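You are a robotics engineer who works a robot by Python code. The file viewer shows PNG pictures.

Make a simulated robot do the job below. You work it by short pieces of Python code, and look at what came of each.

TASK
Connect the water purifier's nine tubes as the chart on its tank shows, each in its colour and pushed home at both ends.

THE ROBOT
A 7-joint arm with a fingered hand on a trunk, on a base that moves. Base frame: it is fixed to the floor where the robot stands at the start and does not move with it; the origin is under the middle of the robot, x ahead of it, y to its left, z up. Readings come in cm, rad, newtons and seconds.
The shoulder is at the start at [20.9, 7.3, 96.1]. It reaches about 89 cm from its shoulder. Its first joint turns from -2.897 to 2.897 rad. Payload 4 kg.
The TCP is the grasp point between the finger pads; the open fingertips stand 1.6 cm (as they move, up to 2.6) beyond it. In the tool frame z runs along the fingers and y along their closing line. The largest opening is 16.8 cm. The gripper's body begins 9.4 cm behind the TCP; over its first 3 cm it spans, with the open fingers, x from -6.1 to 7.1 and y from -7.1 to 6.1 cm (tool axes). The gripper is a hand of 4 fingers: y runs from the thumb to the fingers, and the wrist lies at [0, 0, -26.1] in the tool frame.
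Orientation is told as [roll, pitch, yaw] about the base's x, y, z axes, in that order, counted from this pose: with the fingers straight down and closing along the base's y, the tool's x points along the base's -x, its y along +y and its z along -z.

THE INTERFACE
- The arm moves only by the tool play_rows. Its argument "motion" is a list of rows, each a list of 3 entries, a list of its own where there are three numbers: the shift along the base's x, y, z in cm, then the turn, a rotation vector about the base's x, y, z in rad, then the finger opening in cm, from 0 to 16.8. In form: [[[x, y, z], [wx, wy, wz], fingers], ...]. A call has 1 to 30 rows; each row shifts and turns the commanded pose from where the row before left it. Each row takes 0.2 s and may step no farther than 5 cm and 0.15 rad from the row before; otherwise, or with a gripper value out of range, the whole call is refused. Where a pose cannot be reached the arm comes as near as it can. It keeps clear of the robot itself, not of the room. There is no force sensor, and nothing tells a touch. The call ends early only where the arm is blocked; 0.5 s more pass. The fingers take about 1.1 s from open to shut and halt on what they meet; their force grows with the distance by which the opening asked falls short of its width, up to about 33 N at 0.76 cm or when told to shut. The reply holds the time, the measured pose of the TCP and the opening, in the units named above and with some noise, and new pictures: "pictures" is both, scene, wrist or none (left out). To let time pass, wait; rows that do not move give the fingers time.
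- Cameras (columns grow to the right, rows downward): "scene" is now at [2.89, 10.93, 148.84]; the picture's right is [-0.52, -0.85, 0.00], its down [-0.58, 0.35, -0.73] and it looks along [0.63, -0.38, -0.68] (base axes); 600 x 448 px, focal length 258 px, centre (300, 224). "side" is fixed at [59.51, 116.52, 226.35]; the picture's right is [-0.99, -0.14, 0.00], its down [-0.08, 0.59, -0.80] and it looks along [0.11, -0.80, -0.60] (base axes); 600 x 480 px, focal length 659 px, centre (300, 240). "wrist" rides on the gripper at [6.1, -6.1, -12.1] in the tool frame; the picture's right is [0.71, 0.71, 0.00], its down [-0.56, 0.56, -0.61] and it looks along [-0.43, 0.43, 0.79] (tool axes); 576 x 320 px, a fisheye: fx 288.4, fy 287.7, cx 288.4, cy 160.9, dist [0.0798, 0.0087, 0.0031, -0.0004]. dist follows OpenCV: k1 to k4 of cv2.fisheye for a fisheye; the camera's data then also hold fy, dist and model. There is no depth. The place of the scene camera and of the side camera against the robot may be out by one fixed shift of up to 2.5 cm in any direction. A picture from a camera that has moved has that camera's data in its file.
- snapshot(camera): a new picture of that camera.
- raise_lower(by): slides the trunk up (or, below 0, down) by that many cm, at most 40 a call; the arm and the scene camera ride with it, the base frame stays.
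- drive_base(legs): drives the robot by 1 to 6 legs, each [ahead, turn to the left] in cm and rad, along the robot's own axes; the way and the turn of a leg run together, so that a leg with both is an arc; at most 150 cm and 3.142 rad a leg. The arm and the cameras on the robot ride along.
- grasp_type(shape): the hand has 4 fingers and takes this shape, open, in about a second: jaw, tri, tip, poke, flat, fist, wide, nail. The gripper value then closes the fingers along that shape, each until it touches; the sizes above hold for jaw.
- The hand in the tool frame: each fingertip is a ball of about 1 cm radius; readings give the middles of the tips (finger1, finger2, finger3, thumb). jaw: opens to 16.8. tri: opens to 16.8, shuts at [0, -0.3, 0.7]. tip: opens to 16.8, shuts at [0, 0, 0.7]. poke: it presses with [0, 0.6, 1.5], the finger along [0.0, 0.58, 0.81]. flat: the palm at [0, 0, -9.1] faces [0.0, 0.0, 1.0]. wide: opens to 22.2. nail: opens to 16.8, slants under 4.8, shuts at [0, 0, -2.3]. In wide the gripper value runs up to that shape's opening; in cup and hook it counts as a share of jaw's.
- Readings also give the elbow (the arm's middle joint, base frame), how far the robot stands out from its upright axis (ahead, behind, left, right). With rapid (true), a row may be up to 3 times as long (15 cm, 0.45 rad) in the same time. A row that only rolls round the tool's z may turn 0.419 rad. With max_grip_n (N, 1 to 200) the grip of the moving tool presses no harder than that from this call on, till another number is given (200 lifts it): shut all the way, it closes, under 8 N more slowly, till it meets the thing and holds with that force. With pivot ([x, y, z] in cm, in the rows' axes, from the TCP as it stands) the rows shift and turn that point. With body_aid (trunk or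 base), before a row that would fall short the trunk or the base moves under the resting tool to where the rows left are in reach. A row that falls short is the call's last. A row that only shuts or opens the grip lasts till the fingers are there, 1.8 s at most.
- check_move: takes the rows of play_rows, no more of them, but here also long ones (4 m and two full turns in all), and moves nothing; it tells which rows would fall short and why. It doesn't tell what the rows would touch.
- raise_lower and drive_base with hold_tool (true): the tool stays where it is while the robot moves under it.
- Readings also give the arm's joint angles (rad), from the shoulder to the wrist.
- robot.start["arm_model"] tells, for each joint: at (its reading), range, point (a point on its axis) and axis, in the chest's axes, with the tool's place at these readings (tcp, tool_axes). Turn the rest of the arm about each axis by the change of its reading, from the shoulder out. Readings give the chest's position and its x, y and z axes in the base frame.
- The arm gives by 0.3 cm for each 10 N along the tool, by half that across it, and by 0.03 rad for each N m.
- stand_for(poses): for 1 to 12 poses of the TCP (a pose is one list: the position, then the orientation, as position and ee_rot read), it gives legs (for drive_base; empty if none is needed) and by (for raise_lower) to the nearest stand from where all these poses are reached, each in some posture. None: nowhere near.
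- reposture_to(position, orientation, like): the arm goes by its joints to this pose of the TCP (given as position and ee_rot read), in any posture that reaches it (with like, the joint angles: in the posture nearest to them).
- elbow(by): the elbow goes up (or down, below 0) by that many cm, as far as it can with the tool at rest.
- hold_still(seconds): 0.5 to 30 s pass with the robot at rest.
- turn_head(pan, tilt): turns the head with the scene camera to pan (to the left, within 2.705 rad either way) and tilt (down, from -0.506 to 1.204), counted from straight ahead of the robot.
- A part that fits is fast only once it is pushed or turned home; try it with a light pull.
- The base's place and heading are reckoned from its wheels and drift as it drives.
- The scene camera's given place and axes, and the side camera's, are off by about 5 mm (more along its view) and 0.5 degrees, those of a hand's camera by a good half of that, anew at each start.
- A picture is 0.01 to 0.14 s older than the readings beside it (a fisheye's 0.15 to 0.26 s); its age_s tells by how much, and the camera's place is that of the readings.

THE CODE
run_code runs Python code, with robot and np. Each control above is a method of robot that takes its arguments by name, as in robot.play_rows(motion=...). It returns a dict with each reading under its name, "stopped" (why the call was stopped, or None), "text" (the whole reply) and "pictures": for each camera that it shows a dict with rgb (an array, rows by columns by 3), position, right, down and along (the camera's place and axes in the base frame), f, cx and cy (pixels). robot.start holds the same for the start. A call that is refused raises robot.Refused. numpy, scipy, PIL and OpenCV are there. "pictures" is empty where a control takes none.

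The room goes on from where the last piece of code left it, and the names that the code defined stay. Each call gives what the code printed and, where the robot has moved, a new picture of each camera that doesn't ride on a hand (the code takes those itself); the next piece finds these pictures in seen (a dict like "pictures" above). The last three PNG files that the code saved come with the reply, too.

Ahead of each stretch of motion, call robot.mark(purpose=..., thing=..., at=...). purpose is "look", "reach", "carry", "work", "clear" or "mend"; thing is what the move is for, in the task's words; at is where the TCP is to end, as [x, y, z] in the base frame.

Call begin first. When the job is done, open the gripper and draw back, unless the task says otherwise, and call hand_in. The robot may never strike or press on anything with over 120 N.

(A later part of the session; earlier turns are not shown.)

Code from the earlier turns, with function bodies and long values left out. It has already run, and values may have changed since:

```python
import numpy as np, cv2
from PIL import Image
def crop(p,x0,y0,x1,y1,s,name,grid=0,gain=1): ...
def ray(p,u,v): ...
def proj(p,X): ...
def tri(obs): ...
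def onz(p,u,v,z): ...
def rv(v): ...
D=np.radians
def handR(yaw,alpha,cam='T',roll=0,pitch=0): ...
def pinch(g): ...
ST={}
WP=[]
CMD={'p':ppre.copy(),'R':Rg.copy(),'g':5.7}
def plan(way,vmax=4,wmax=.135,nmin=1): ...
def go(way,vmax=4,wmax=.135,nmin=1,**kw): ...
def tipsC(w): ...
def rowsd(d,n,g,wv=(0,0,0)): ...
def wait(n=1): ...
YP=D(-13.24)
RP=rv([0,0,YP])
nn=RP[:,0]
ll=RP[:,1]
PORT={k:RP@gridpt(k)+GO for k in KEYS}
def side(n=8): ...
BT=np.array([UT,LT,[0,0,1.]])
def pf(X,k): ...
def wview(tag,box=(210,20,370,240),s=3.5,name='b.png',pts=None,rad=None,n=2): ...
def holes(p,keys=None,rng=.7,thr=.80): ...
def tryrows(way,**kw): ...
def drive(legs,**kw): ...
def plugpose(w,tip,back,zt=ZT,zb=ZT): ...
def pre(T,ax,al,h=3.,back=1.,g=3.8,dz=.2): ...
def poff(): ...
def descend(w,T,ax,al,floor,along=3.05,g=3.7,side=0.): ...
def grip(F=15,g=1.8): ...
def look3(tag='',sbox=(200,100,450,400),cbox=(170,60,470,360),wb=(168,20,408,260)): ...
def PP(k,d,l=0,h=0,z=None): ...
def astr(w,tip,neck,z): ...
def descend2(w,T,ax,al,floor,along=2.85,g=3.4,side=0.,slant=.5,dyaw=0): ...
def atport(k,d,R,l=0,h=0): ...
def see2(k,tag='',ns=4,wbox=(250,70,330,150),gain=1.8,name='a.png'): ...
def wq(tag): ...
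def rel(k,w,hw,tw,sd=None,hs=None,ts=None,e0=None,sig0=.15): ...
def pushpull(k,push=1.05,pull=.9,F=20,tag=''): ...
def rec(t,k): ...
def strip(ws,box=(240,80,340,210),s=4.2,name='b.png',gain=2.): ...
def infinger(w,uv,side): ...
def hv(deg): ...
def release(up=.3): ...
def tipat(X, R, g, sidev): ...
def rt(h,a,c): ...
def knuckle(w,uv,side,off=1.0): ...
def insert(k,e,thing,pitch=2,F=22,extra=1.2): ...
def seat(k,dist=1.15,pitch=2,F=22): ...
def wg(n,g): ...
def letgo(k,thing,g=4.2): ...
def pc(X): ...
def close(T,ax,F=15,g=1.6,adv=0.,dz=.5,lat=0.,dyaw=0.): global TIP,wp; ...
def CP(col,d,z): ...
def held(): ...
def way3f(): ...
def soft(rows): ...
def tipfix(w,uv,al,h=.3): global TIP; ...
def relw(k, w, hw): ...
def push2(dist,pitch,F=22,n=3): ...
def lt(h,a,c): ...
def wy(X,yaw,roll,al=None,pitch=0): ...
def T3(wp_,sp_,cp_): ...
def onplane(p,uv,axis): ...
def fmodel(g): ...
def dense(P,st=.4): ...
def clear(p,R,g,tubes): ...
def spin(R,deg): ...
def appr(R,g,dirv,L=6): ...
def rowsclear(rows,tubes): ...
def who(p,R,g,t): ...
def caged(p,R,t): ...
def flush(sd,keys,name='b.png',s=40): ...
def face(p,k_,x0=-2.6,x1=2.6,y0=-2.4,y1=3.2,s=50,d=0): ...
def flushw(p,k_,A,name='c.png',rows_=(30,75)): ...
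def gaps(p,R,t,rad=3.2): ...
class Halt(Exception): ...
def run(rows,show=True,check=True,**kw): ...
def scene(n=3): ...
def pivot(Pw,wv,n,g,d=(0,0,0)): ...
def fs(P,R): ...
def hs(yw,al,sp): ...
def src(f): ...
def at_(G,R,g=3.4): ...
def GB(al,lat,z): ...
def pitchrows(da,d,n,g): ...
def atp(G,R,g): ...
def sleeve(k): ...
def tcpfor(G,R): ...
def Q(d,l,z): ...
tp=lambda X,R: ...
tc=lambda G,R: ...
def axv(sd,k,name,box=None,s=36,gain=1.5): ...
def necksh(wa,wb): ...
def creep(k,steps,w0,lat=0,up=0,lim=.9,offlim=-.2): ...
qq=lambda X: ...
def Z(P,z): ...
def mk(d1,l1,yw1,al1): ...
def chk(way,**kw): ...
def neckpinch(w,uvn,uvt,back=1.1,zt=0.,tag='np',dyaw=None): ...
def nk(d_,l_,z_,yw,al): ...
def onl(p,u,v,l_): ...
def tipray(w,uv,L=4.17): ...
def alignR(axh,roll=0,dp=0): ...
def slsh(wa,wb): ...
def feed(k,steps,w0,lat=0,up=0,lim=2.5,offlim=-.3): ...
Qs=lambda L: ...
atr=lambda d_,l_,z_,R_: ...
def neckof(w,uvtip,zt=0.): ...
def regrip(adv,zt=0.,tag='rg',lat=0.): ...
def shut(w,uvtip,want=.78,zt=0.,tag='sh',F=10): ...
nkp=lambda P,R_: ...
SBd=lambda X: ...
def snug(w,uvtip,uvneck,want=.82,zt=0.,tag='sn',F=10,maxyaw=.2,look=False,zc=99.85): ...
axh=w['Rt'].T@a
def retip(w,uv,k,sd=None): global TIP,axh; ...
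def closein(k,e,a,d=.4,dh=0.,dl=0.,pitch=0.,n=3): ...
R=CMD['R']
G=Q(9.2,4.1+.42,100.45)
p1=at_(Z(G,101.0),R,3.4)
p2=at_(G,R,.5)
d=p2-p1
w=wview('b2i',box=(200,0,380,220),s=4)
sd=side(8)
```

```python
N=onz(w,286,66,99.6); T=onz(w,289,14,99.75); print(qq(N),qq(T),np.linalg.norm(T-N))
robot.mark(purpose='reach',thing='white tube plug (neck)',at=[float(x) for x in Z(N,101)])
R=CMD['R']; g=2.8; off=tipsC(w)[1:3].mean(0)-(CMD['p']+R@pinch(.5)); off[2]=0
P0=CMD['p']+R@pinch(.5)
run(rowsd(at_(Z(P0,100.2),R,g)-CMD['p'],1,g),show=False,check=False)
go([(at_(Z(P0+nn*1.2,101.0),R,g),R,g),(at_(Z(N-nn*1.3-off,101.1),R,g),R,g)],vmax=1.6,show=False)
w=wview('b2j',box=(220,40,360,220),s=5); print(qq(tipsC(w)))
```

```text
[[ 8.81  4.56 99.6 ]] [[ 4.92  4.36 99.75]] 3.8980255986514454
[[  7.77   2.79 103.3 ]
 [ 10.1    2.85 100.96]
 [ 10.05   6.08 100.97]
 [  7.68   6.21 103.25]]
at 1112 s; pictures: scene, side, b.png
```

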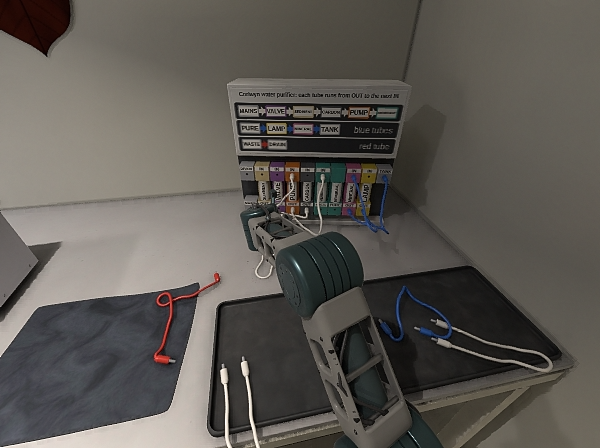

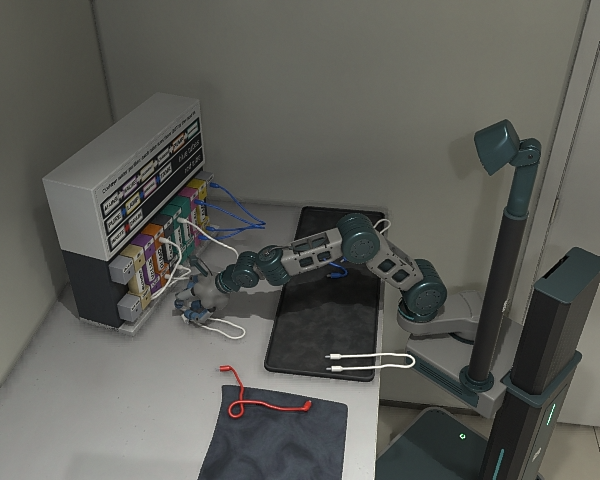

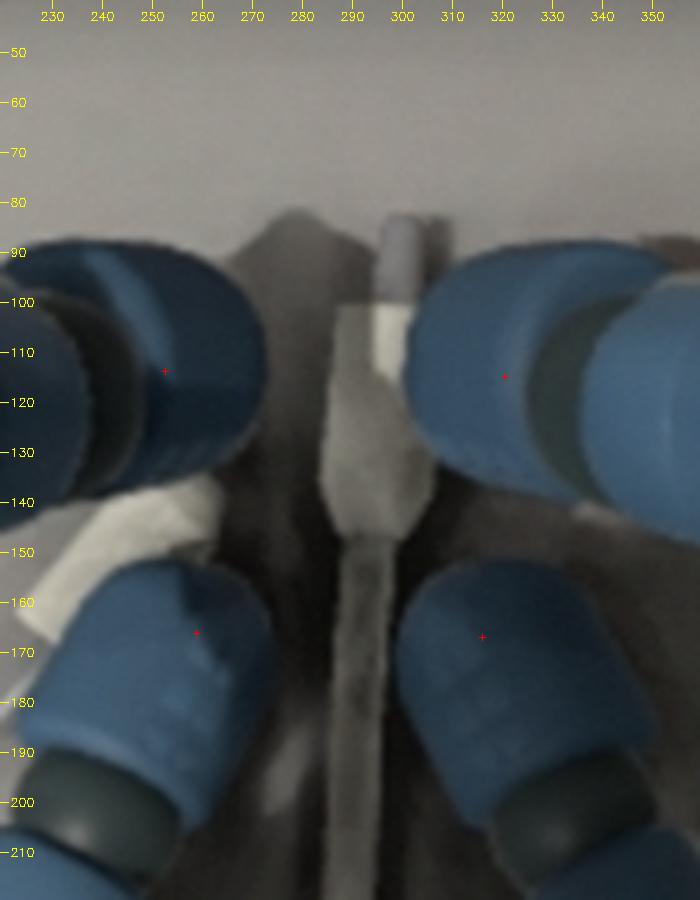

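```python
print(qq(onz(w,259,143,99.75)),qq(onz(w,226,165,99.75)))
def snug2(w,uvtip,uvneck,want=.82,zt=0.,tag='sn',F=10,maxyaw=.2,g1=2.0,zc=99.85):
    T=onz(w,*uvtip,99.75+zt); B=onz(w,*uvneck,99.75+zt); a=(T-B)/np.linalg.norm(T-B); N=T-4.17*a; R0=CMD['R']; g0=CMD['g']; z=R0[:,2]
    dy=np.clip((np.arctan2(a[1],a[0])-np.arctan2(z[1],z[0])+np.pi)%(2*np.pi)-np.pi,-maxyaw,maxyaw); R=rv([0,0,dy])@R0
    off=(w['pt']+w['Rt']@pinch(g0))-(CMD['p']+R0@pinch(g0)); oz=off[2]; off[2]=0; P=N-want*a-off
    pa=at_(Z(P,100.75+zt),R,g1); p1=at_(Z(P,100.05+zt),R,g1); p2=at_(Z(P,zc+zt),R,.5); d0=pa-CMD['p']; d1=p1-pa; d=p2-p1
    print('len',np.linalg.norm(T-B).round(2),'neck',qq(N),'dyaw',np.degrees(dy).round(1),'off',off.round(2),round(oz,2),'move',d0.round(2))
    run(rowsd(d0,1,g1,(0,0,dy))+rowsd(d1,1,g1)+wg(1,g1),show=False,check=False)
    run(rowsd(d*.6,1,1.2)+rowsd(d*.4,1,.5)+wg(3,.5),max_grip_n=F,show=False,check=False); held()
    w=wview(tag,box=(230,50,350,200),s=5); print(tipsC(w)[:,2].round(2),(np.array(ST['fingertips'])@BT.T).round(2).tolist()); return w
w=snug2(w,(300,82.5),(293.3,146),want=.8,tag='b2k')
```

```text
[[ 8.43  6.22 99.75]] [[ 9.8   8.25 99.75]]
len 4.26 neck [[ 8.54  4.09 99.75]] dyaw -6.3 off [ 0.12 -0.54  0.  ] -0.19 move [ 0.36 -0.44 -0.56]
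t 1114.8 d 1.87 g 1.49
[101.45 100.1  100.14 101.52] [[0.71, -0.64, 0.35], [-0.94, -0.97, 0.55], [-1.06, 0.89, 0.38], [0.9, 0.88, 0.45]]
at 1115 s; pictures: scene, side, b.png
```

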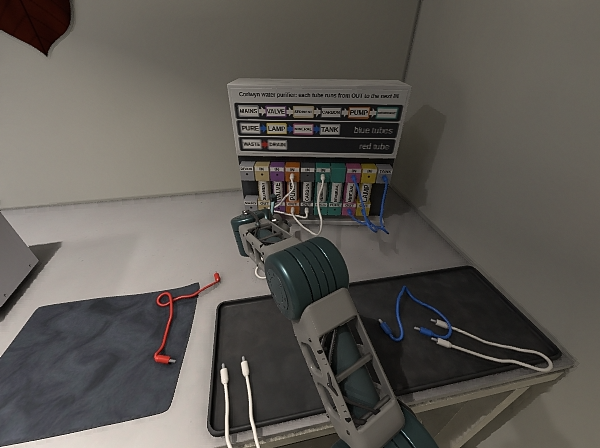

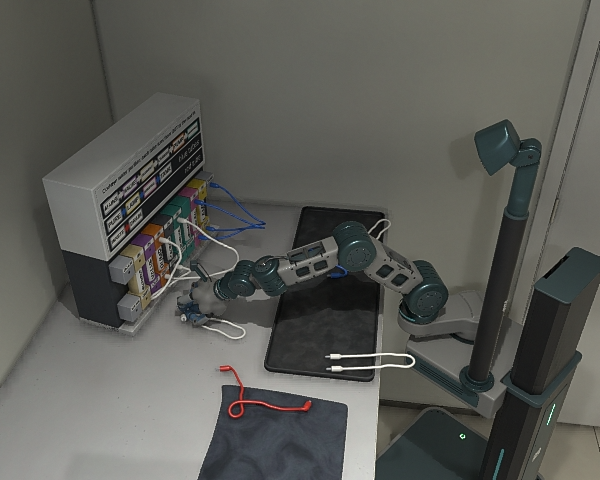

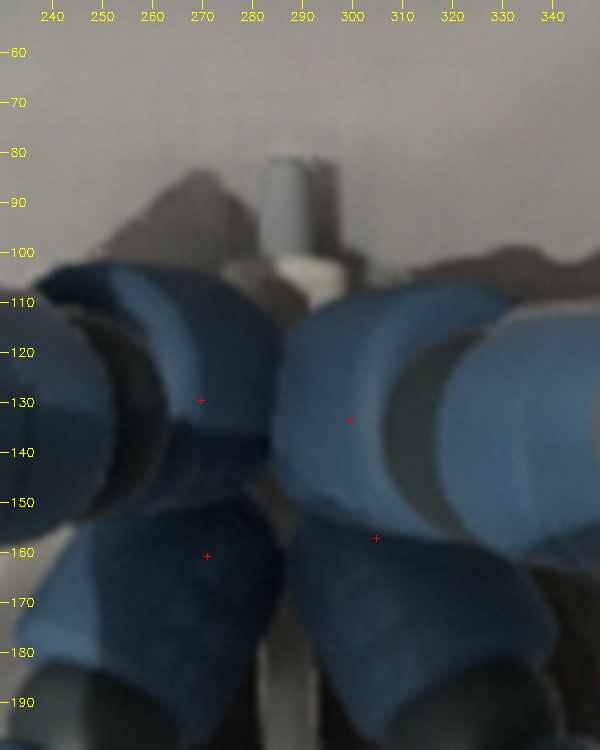

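```python
N,a,al=neckof(w,(286.3,81)); NK=w['Rt'].T@(N-w['pt'])
robot.mark(purpose='carry',thing='white tube plug to b2',at=[float(x) for x in Q(6,5,107)])
run(rowsd(np.array([0,0,2.0])-nn*.2,3,.5)+wait(1),show=False); held()
w=wview('b2l',box=(230,50,350,200),s=5); sd=side(6); crop(sd,160,290,210,330,18,'a.png',grid=5,gain=1.3)
for x in WP[-18:]: print(x['tag'],qq(x['pt']),(RP.T@x['Rt'][:,2]).round(2))
```

```text
neck ahead of tips 0.62 h 0.37 hand [-0.84  0.07  1.17]
t 1116.7 d 1.95 g 1.47
feed [[  4.52   4.97 106.93]] [ 0.71 -0.06 -0.7 ]
feed [[  4.36   5.   106.84]] [ 0.71 -0.06 -0.7 ]
b2a [[  4.16   4.82 107.09]] [ 0.77 -0.07 -0.64]
feed [[  4.06   4.82 107.08]] [ 0.77 -0.07 -0.64]
feed [[  3.95   4.93 107.09]] [ 0.77 -0.07 -0.64]
b2b [[  3.95   4.93 107.09]] [ 0.77 -0.07 -0.64]
b2c [[  3.85   4.99 107.21]] [ 0.82 -0.06 -0.57]
feed [[  3.75   4.94 107.2 ]] [ 0.82 -0.06 -0.57]
feed [[  3.35   4.88 107.24]] [ 0.82 -0.06 -0.57]
b2d [[  3.35   4.88 107.24]] [ 0.82 -0.06 -0.57]
b2e [[  3.59   4.65 107.3 ]] [ 0.83 -0.06 -0.56]
b2f [[  4.19   4.77 107.18]] [ 0.82 -0.06 -0.56]
b2g [[  4.19   4.77 107.18]] [ 0.82 -0.06 -0.56]
b2h [[  8.72   4.9  105.37]] [ 0.73 -0.   -0.68]
b2i [[ 14.42   4.5  101.26]] [ 0.73 -0.   -0.68]
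b2j [[  9.37   4.48 102.57]] [ 0.73 -0.   -0.69]
b2k [[  9.28   4.25 101.17]] [ 0.72 -0.08 -0.68]
b2l [[  9.58   4.37 102.86]] [ 0.72 -0.08 -0.69]
at 1119 s; pictures: scene, side, b.png, a.png
```

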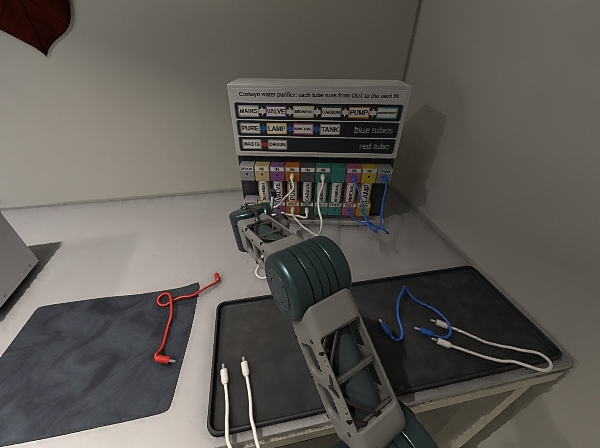

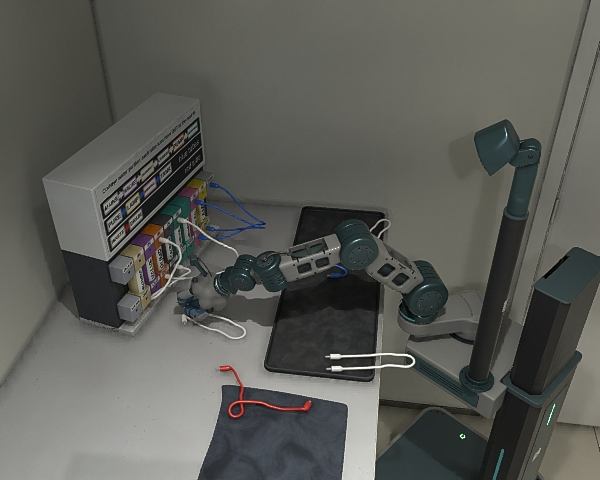

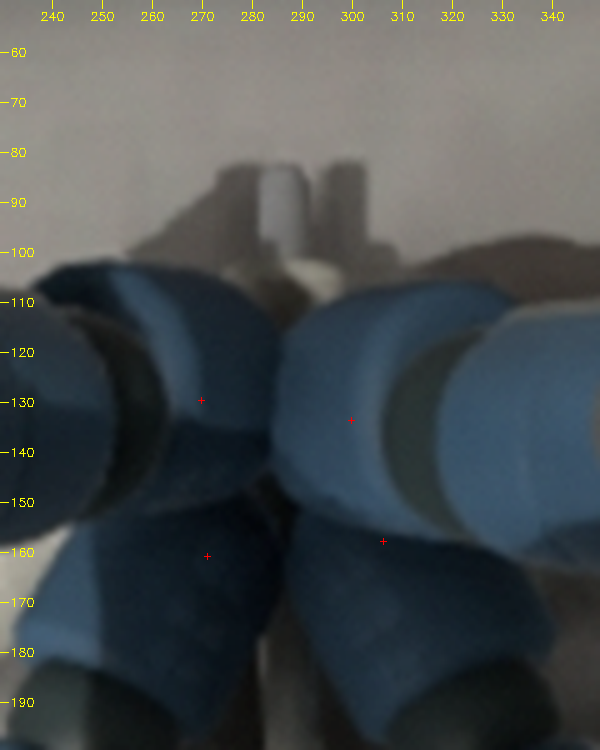

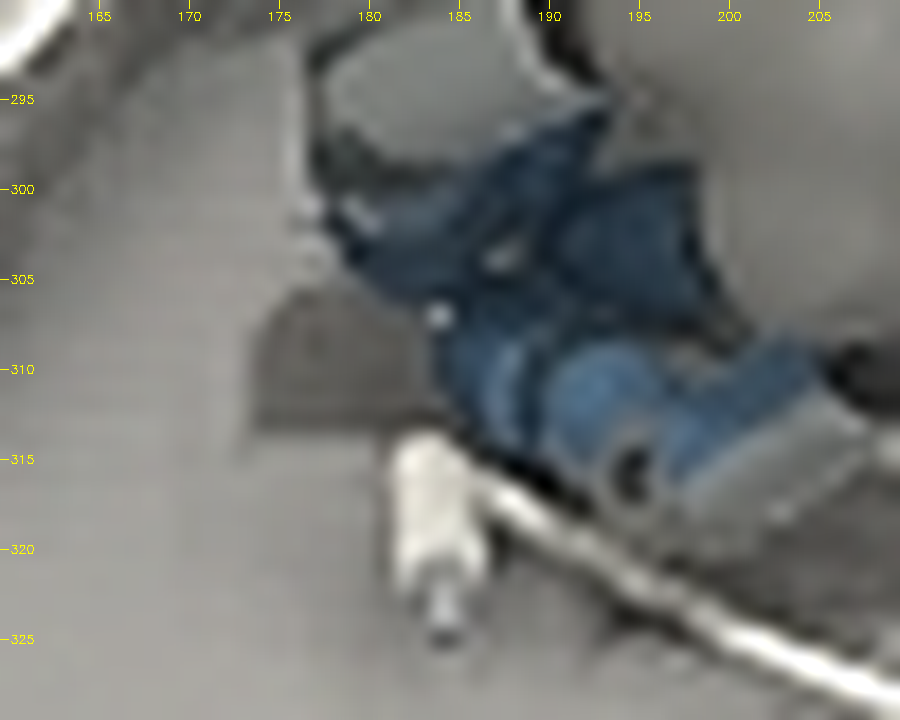

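```python
e,a=retip(w,(286.3,82),'b2',sd)
Rf=alignR(axh); print((RP.T@Rf[:,2]).round(2))
go([(atport('b2',4.5,Rf,l=.2,h=-1.2),Rf,.5),(atport('b2',3.0,Rf,l=.3,h=-.1),Rf,.5),(atport('b2',1.5,Rf,l=.3),Rf,.5)],vmax=1.3,wmax=.07,show=False); run(wait(1),show=False); held()
w,sd=see2('b2','b2m',ns=6,wbox=(250,40,330,130)); axv(sd,'b2','b.png')
```

```text
tip [-5.28 -1.03 -4.75] axis [ 0.99 -0.11 -0.03] side [176.51 301.73]
[ 0.75  0.   -0.66]
t 1123.1 d 2.0 g 1.35
b2m ['b0', 'b1', 'b2'] res 0.22 tip [-1.46  0.21  0.24] off cmd [ 0.04 -0.07  0.26] chest [ 0.08 -0.    0.15] g 1.35 [[0.71, -0.64, 0.35], [-1.05, -1.05, 0.63], [-0.98, 0.95, 0.62], [0.9, 0.88, 0.45]]
at 1123 s; pictures: scene, side, a.png, b.png
```

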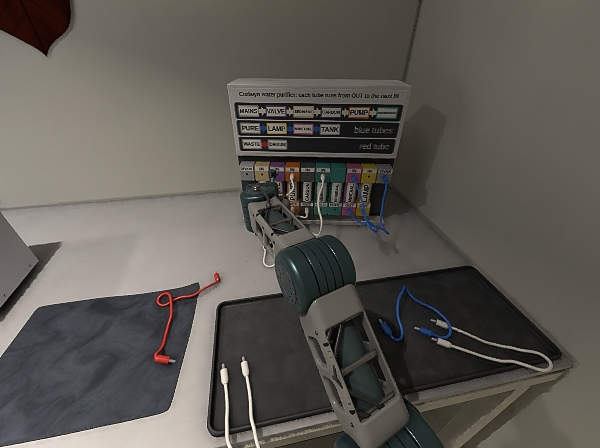

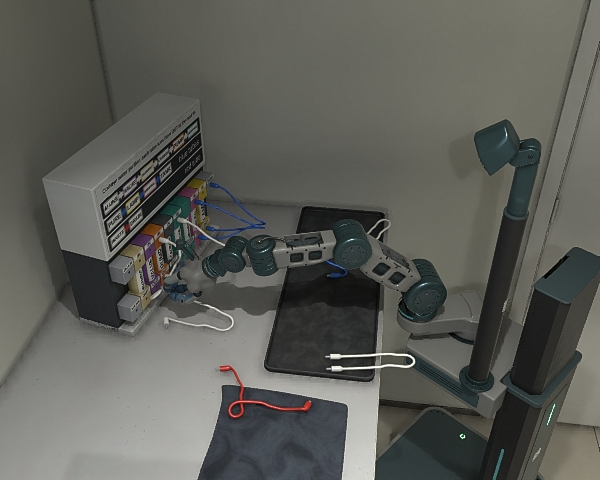

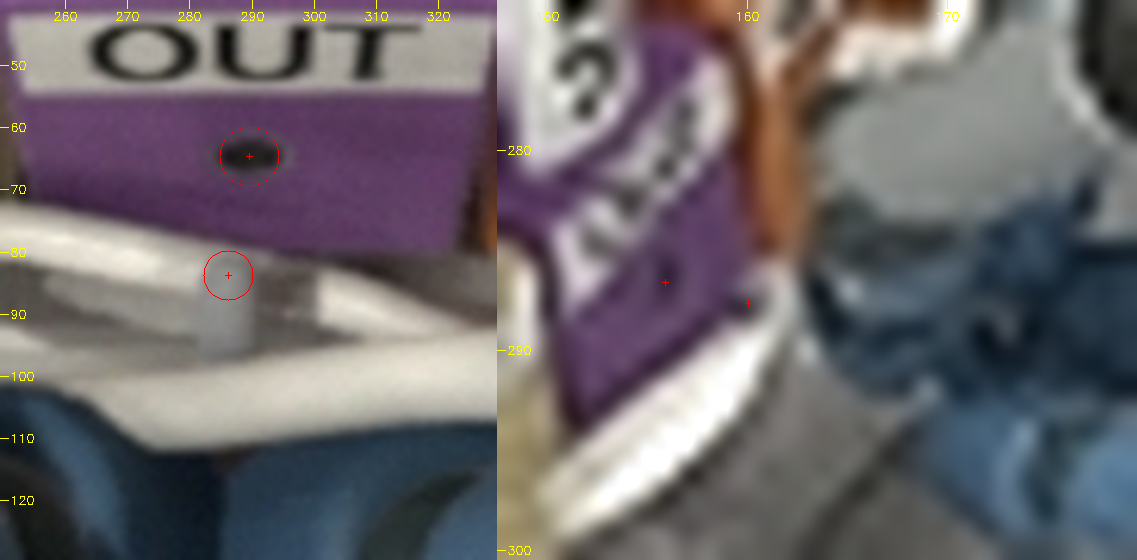

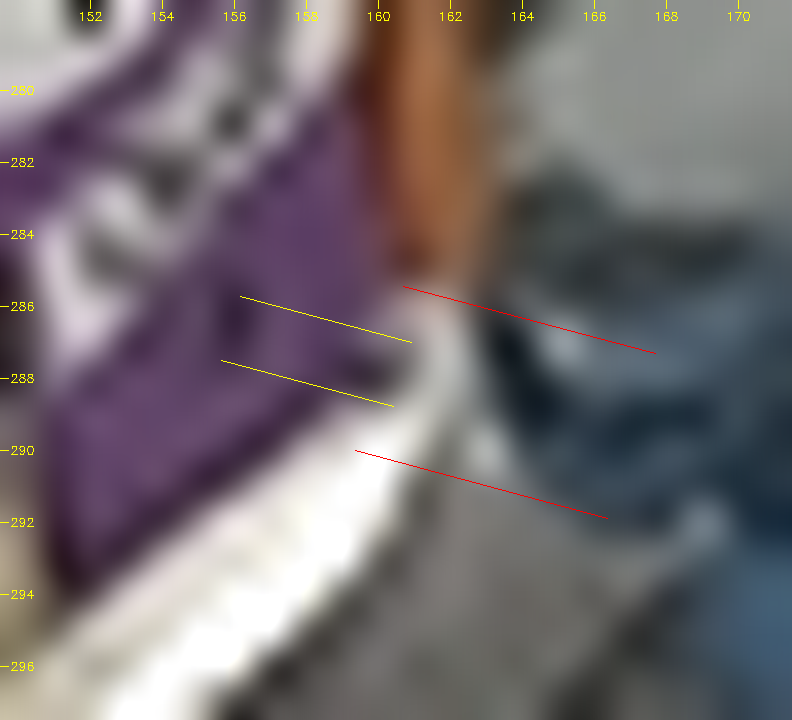

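```python
e,a=retip(w,(286.2,83),'b2',sd)
closein('b2',e,a,d=.5,dh=0.03)
w,sd=see2('b2','b2n',ns=6,wbox=(255,55,320,125)); axv(sd,'b2','b.png')
```

```text
tip [-1.46  0.22  0.11] axis [ 1.   -0.   -0.04] side [160.1  288.04]
t 1124.3 d 2.0 g 1.34
b2n ['b0', 'b1', 'b2'] res 0.12 tip [-0.45 -0.05 -0.06] off cmd [ 0.08 -0.11  0.15] chest [0.09 0.01 0.15] g 1.34 [[0.71, -0.64, 0.35], [-1.05, -1.05, 0.63], [-0.98, 0.95, 0.62], [0.9, 0.88, 0.45]]
at 1124 s; pictures: scene, side, a.png, b.png
```

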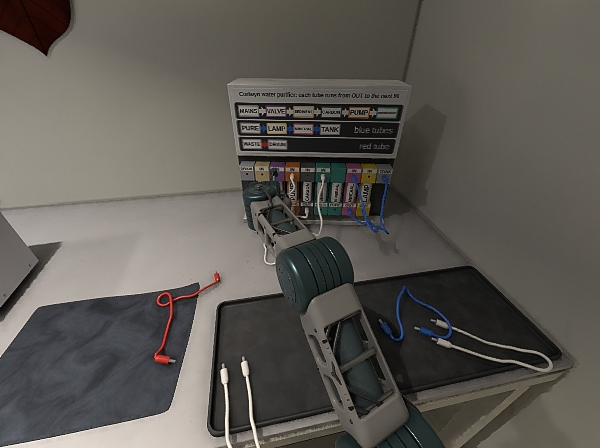

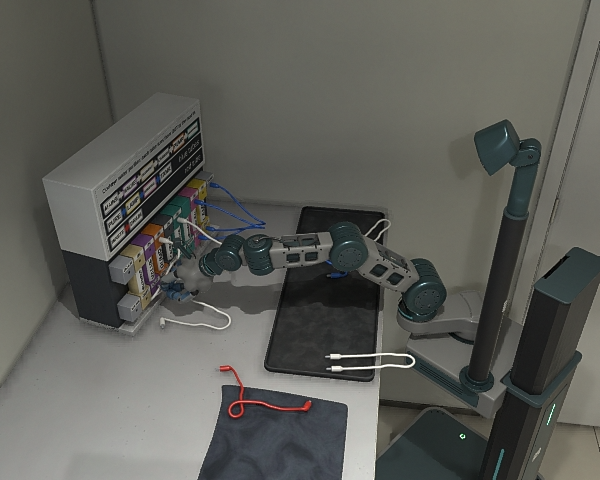

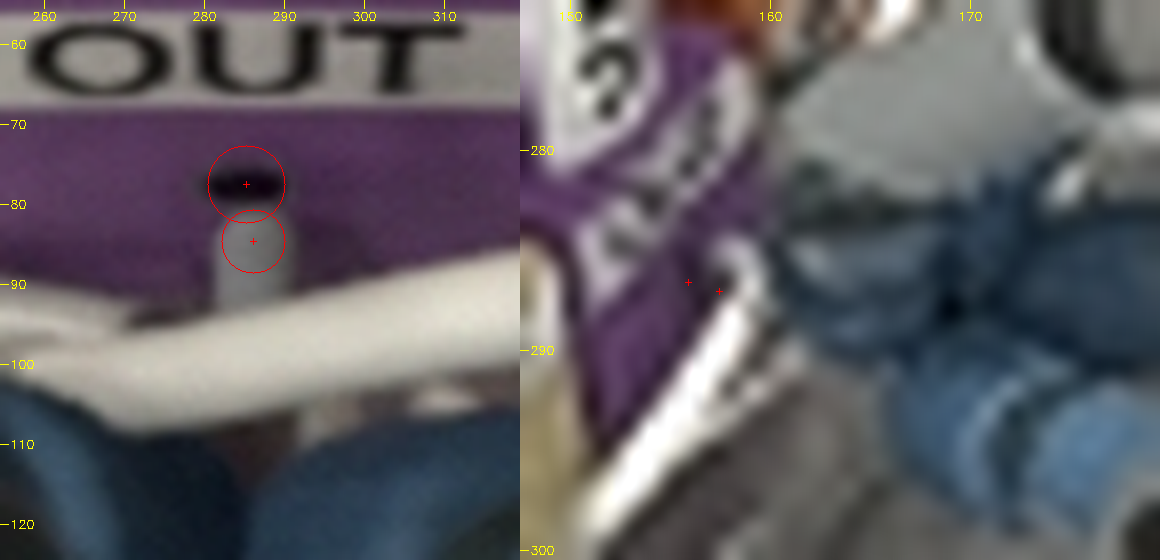

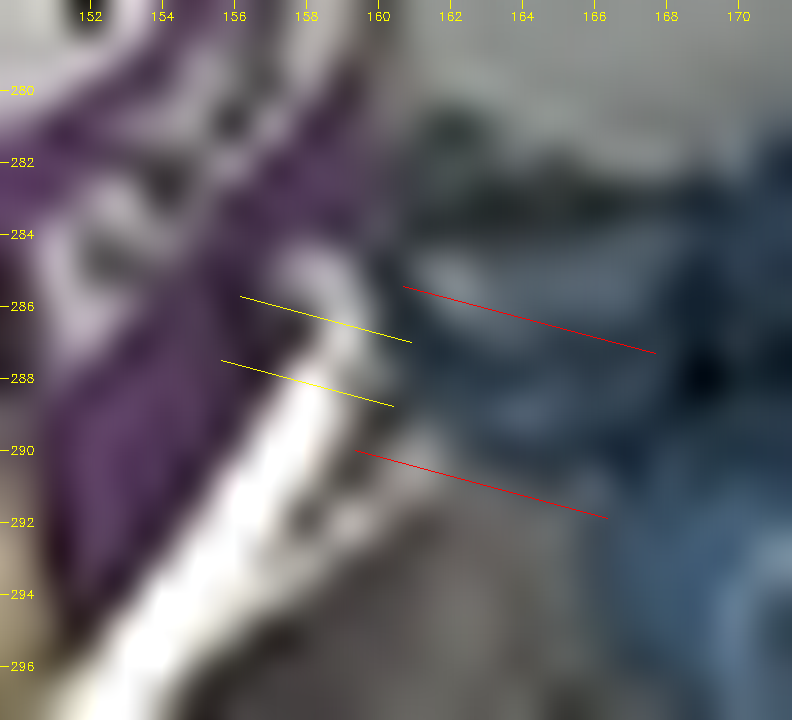

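```python
robot.mark(purpose='work',thing='white tube plug into the port (b2)',at=[float(x) for x in CMD['p']+1.9*nn])
w0=wq('b2pre'); w=feed('b2',[.35,.35,.35],w0,lat=.04,up=.03,lim=9)
print(pf(w['pt']+w['Rt']@NK,'b2'))
```

```text
step 0.35 shift (np.float64(-0.2), np.float64(2.2), 0.99) d 2.0 off [ 0.1  -0.3   0.15] tip [-0.09 -0.21 -0.04]
step 0.35 shift (np.float64(-0.2), np.float64(2.2), 0.99) d 2.0 off [-0.06 -0.33 -0.03] tip [ 0.1  -0.22 -0.22]
step 0.35 shift (np.float64(-0.4), np.float64(0.4), 0.99) d 2.0 off [-0.18 -0.16 -0.04] tip [ 0.33 -0.06 -0.25]
[-3.72 -0.05 -0.1 ]
at 1126 s; pictures: scene, side, a.png
```

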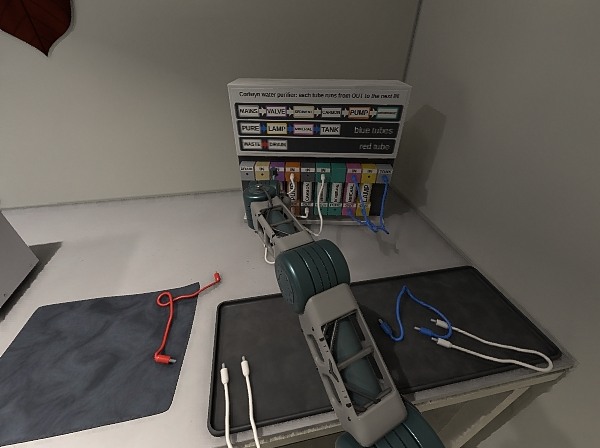

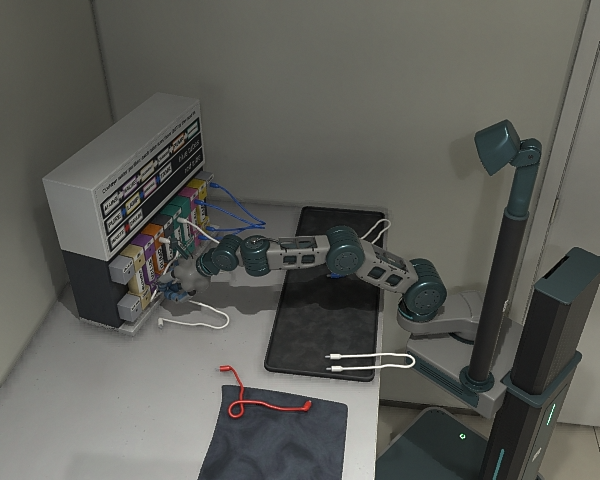

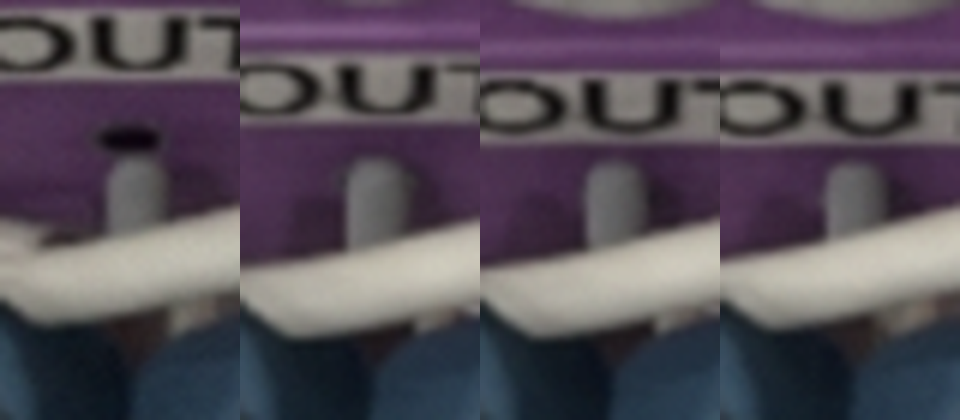

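```python
sd=side(6); axv(sd,'b2','c.png')
print([proj(x,PORT['b2']).round(1) for x in WP[-4:]])
run(rowsd(-nn*.75,2,.5)+wait(1),show=False); held()
w,sd=see2('b2','b2o',ns=8,wbox=(255,55,320,125)); axv(sd,'b2','b.png')
```

```text
[array([280.7,  78.8]), array([282.8,  83.2]), array([282.5,  84.7]), array([285.2,  87.9])]
t 1127.2 d 2.0 g 1.24
b2o ['b0', 'b1'] res 0.04 tip [-0.09 -0.05 -0.12] off cmd [ 0.15 -0.14  0.07] chest [ 0.08 -0.    0.15] g 1.24 [[0.71, -0.64, 0.35], [-1.05, -1.05, 0.63], [-0.98, 0.95, 0.62], [0.9, 0.88, 0.45]]
at 1127 s; pictures: scene, side, c.png, a.png, b.png
```

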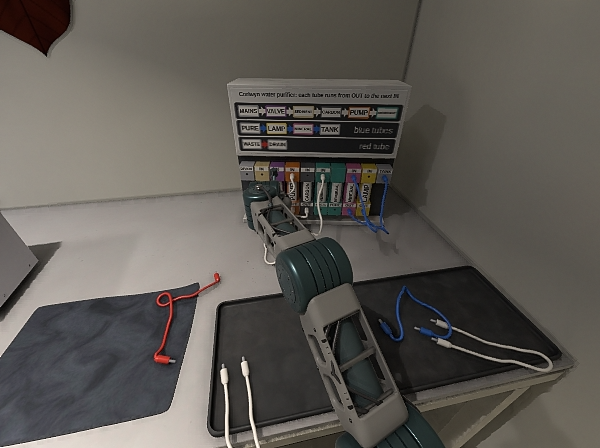

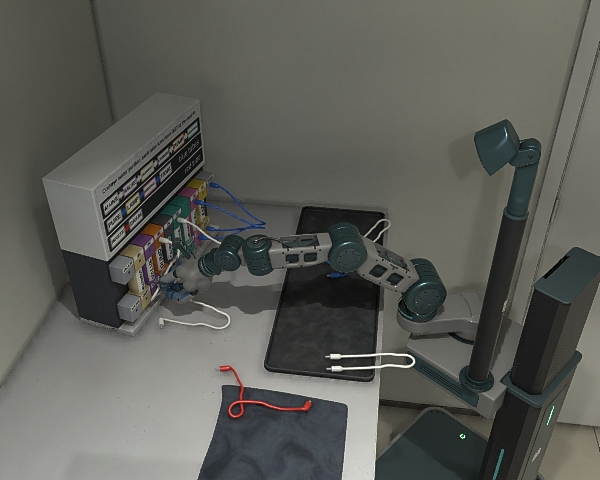

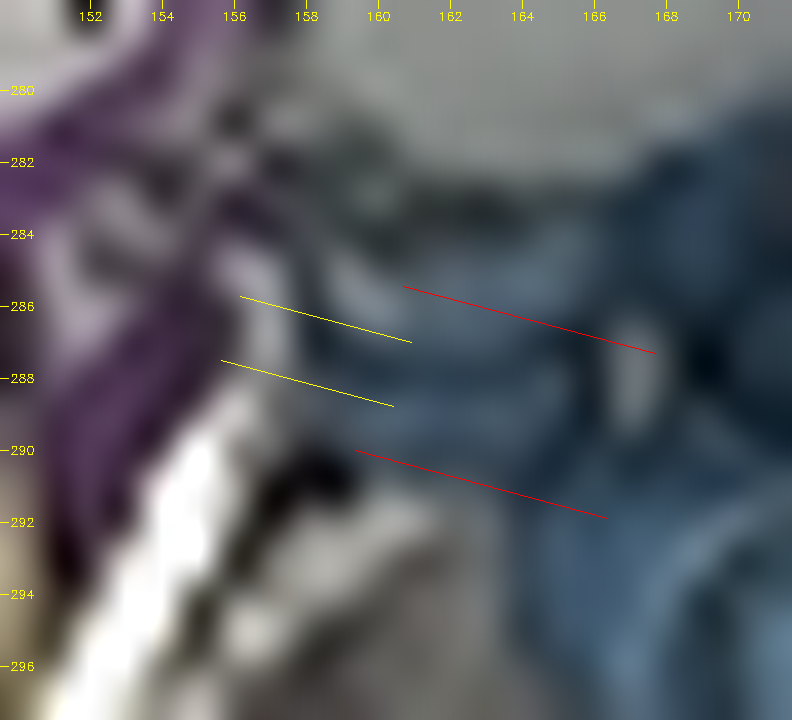

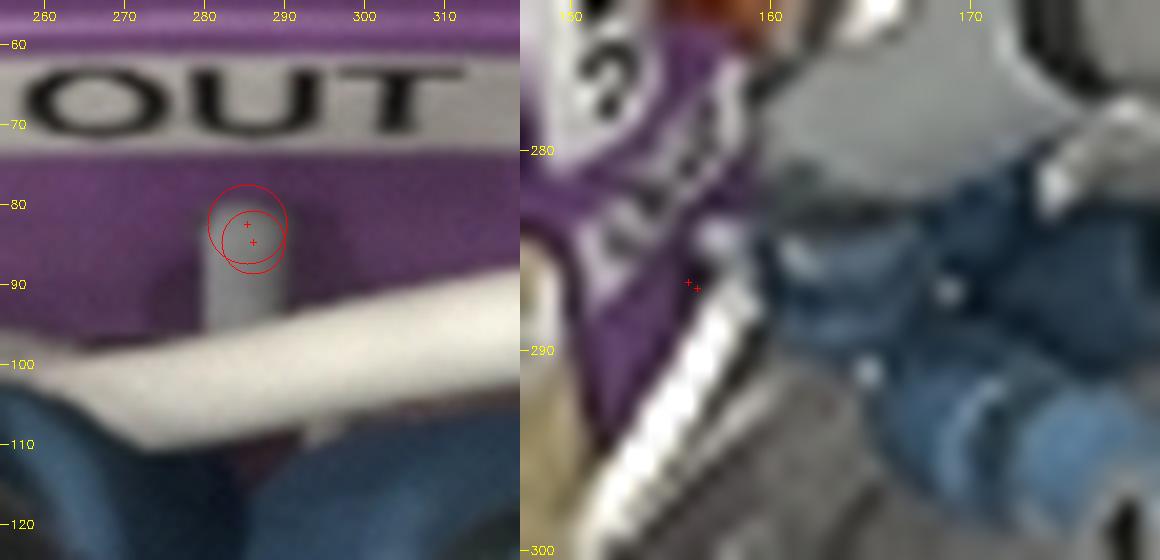

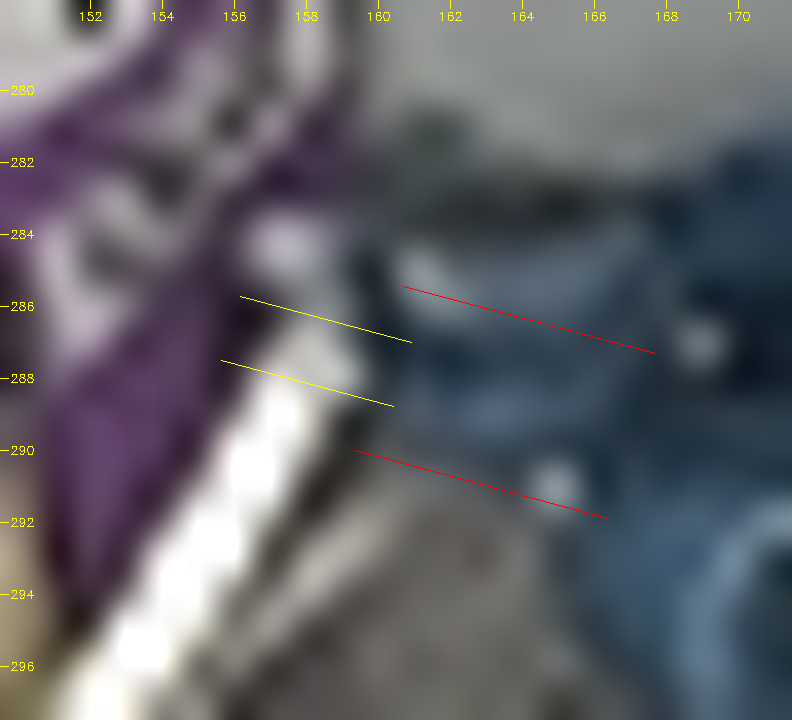

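```python
X,r_=tri([(w,285,82),(sd,157.3,284.3)]); print(pf(X,'b2'),r_)
Nk=w['pt']+w['Rt']@NK; print('neck',pf(Nk,'b2'),np.linalg.norm(X-Nk))
def stemw(x,v0=86,v1=91):
    p=x['rgb'][v0:v1,272:300].astype(float).mean(0); g=p[:,1]-.0*p[:,0]; return np.round(g).astype(int)
for x in WP[-9:]: print(x['tag'],stemw(x))
for dp in (4,8,12,16):
    rows=pivot(X,ll*D(dp),4,.5,RP@np.array([1.8,0,-1.1])); print(dp,robot.check_move(motion=rows)['text'][:200])
```

```text
[-0.54  0.    1.06] [0.04, 0.04]
neck [-4.14 -0.03  0.01] 3.750187901855105
b2k [55 56 61 65 68 73 79 83 86 86 84 85 87 87 86 82 77 72 64 54 48 47 46 47 50 61 76 85]
b2l [66 57 53 52 51 51 50 49 49 59 77 83 83 82 80 76 71 64 56 54 67 66 61 56 51 51 53 53]
b2m [77 78 78 79 80 81 82 82 82 81 79 79 80 80 79 76 72 66 58 48 45 43 43 43 48 51 54 58]
b2n [26 26 26 27 26 27 25 23 25 36 56 64 65 65 63 60 57 52 45 36 27 24 24 23 23 25 29 33]
b2pre [26 26 26 27 26 27 26 25 24 36 57 65 66 65 63 61 58 53 46 37 28 24 24 24 24 25 29 32]
feed [28 26 25 24 24 24 24 24 25 39 64 69 68 65 62 59 56 53 47 38 29 24 22 22 21 24 26 27]
feed [25 24 23 23 23 24 25 26 30 44 62 66 65 64 61 58 54 50 42 33 21 18 19 19 19 21 24 25]
feed [25 24 25 25 25 26 27 28 32 45 63 66 65 63 62 59 54 49 42 32 21 19 20 21 23 26 31 34]
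b2o [31 29 27 26 24 24 23 27 47 69 74 73 70 68 65 62 56 48 38 29 24 24 23 24 25 26 26 27]
4 every row is in reach
fingertips at the last pose, as now bent (base frame): [[112.8, -15.9, 106.9], [111.7, -15.9, 105.5], [112.2, -14.0, 105.5], [113.4, -14.4, 106.9]]
8 would fall short: row 3, 4 (row 3: the arm can't take that pose from this posture; short by 0.4 cm and 0.017 rad; no clear posture reaches the last pose from here; it does with the base 10.0 cm ahead 
12 would fall short: row 3, 4 (row 3: the arm can't take that pose from this posture; short by 0.5 cm and 0.052 rad; no clear posture reaches the last pose from here; it does with the base 10.0 cm ahead 
16 would fall short: row 2, 3, 4 (row 2: the arm can't take that pose from this posture; short by 0.4 cm and 0.052 rad; no clear posture reaches the last pose from here; it does with the base 20.0 cm ahe
at 1127 s; pictures: scene, side
```

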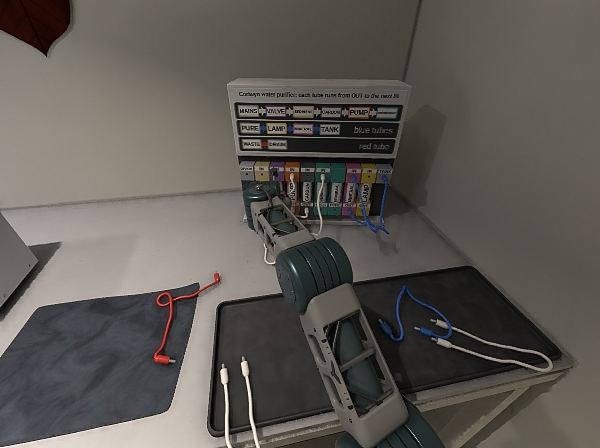

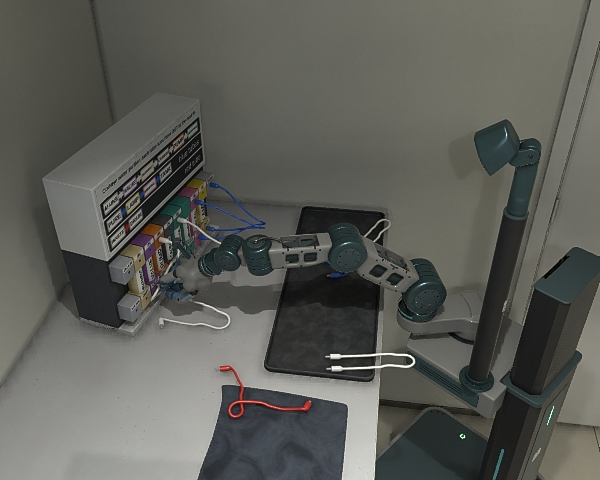

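```python
X=PORT['b2']+RP@np.array([-.42,0,.8]); TIP=w['Rt'].T@(X-w['pt']); axh=(TIP-NK)/np.linalg.norm(TIP-NK)
run(pivot(CMD['p']+CMD['R']@TIP,ll*D(4),3,.5,RP@np.array([-.05,0,-.78]))+wait(1),show=False); held()
w,sd=see2('b2','b2p',ns=8,wbox=(255,55,320,125)); axv(sd,'b2','b.png')
```

```text
t 1128.3 d 2.0 g 1.23
b2p ['b0', 'b1', 'b2', 'b5'] res 0.13 tip [-0.49  0.04  0.07] off cmd [ 0.13 -0.11  0.11] chest [ 0.06 -0.01  0.15] g 1.23 [[0.71, -0.64, 0.35], [-1.05, -1.05, 0.63], [-0.98, 0.95, 0.62], [0.9, 0.88, 0.45]]
at 1128 s; pictures: scene, side, a.png, b.png
```

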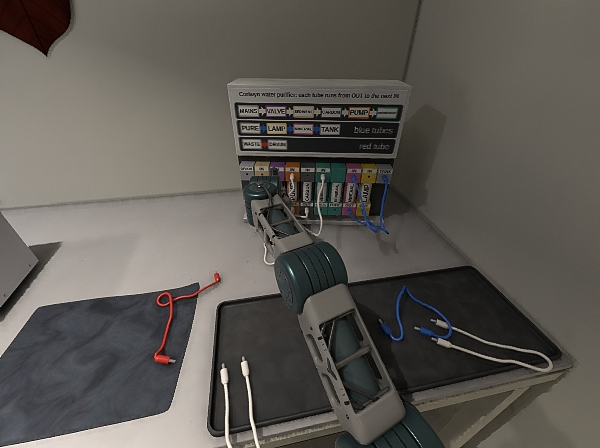

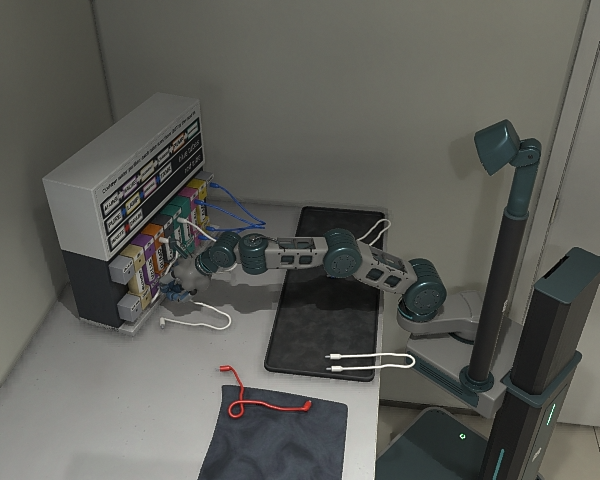

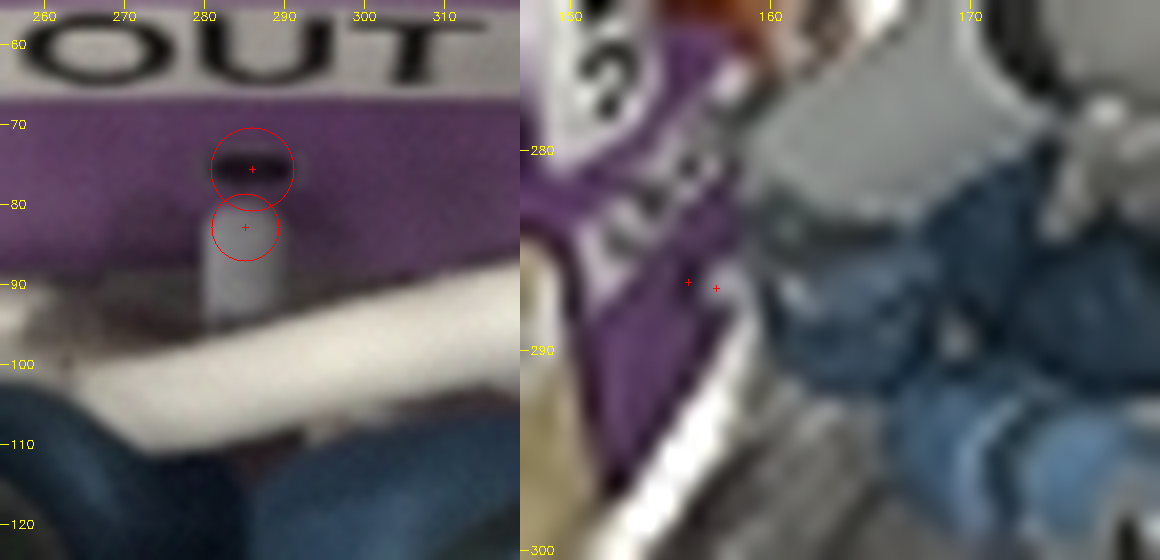

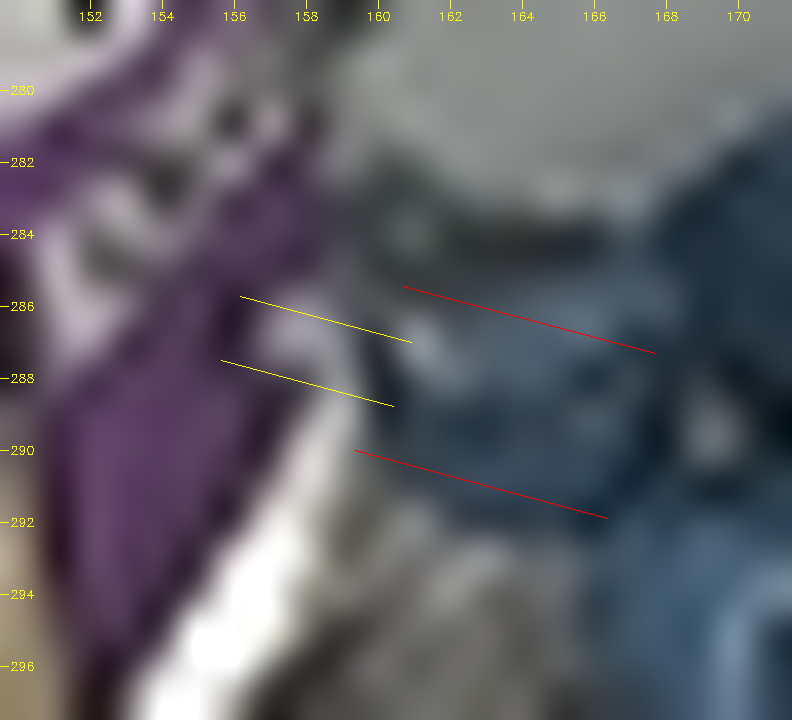

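```python
w0=wq('b2pre'); w=feed('b2',[.35,.35],w0,lat=-.05,up=-.02,lim=9)
print(pf(w['pt']+w['Rt']@NK,'b2')); sd=side(6); axv(sd,'b2','b.png')
```

```text
step 0.35 shift (np.float64(0.0), np.float64(-1.2), 0.99) d 2.0 off [ 0.1  -0.16  0.02] tip [-0.16 -0.04 -0.05]
step 0.35 shift (np.float64(-0.6), np.float64(-3.2), 0.98) d 2.0 off [-0.03 -0.34 -0.03] tip [ 0.06 -0.23 -0.1 ]
[-3.71 -0.29 -0.63]
at 1130 s; pictures: scene, side, a.png, b.png
```

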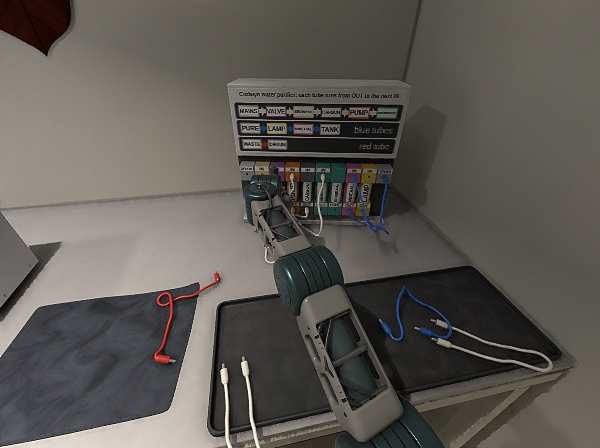

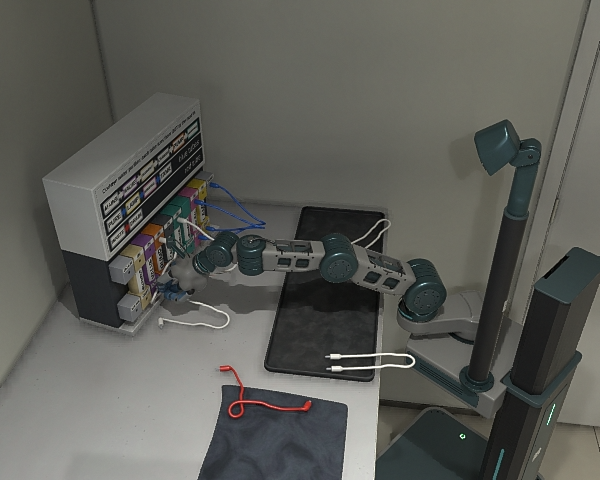

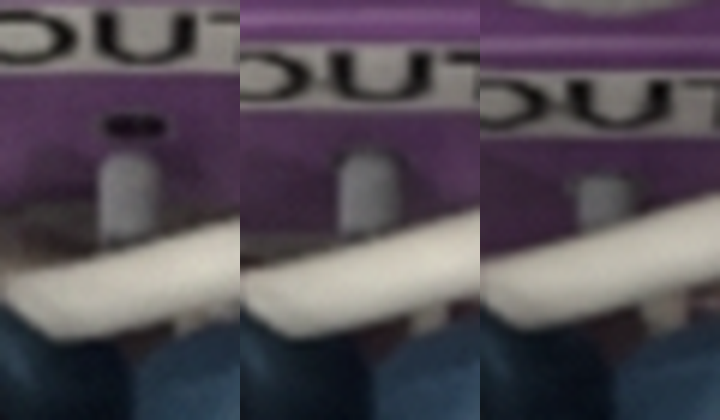

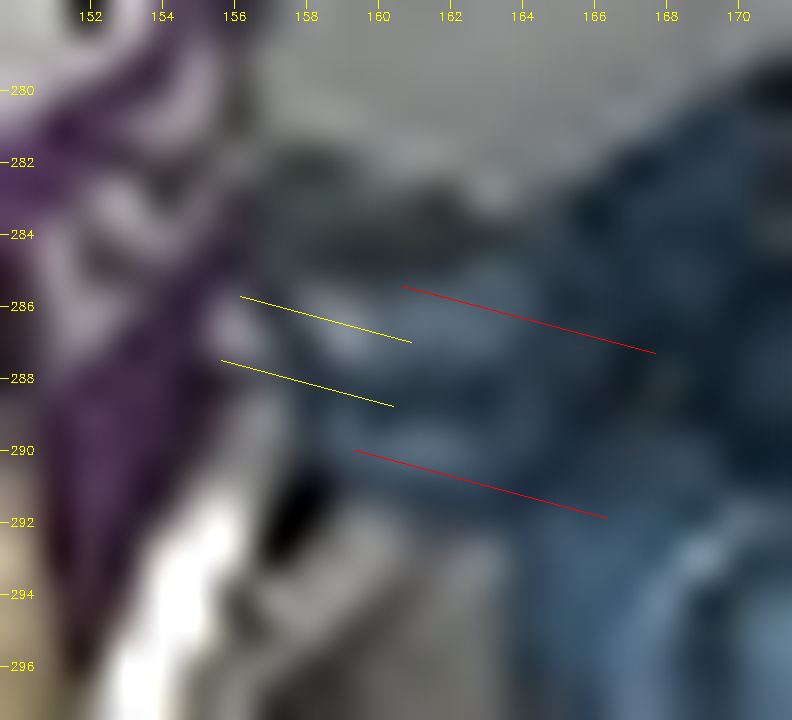

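```python
run(pivot(CMD['p']+CMD['R']@NK,-ll*D(5),2,.5,np.array([0,0,.35])+.3*nn+.05*ll)+wait(1),show=False); held()
w1=wq('b2q'); print(pf(w1['pt']+w1['Rt']@NK,'b2'),RP.T@(w1['pt']-CMD['p']))
run(pivot(CMD['p']+CMD['R']@NK,-ll*D(4),2,.5,np.array([0,0,.22])+.3*nn)+wait(1),show=False); held()
w=wq('b2r'); print(pf(w['pt']+w['Rt']@NK,'b2'),RP.T@(w['pt']-CMD['p']))
def strip(ws,name='a.png',box=(264,55,304,125)):
    Image.fromarray(np.hstack([np.array(Image.fromarray(np.clip(x['rgb'][box[1]:box[3],box[0]:box[2]]*1.6,0,255).astype(np.uint8)).resize(((box[2]-box[0])*6,(box[3]-box[1])*6),Image.LANCZOS)) for x in ws])).save(name)
strip([w1,w],box=(254,55,314,135))
```

```text
t 1130.6 d 2.0 g 1.24
[-3.43  0.03 -0.21] [-0.04 -0.07  0.03]
t 1131.4 d 2.1 g 1.25
[-3.15 -0.15  0.01] [-0.06 -0.25  0.04]
at 1131 s; pictures: scene, side, a.png
```

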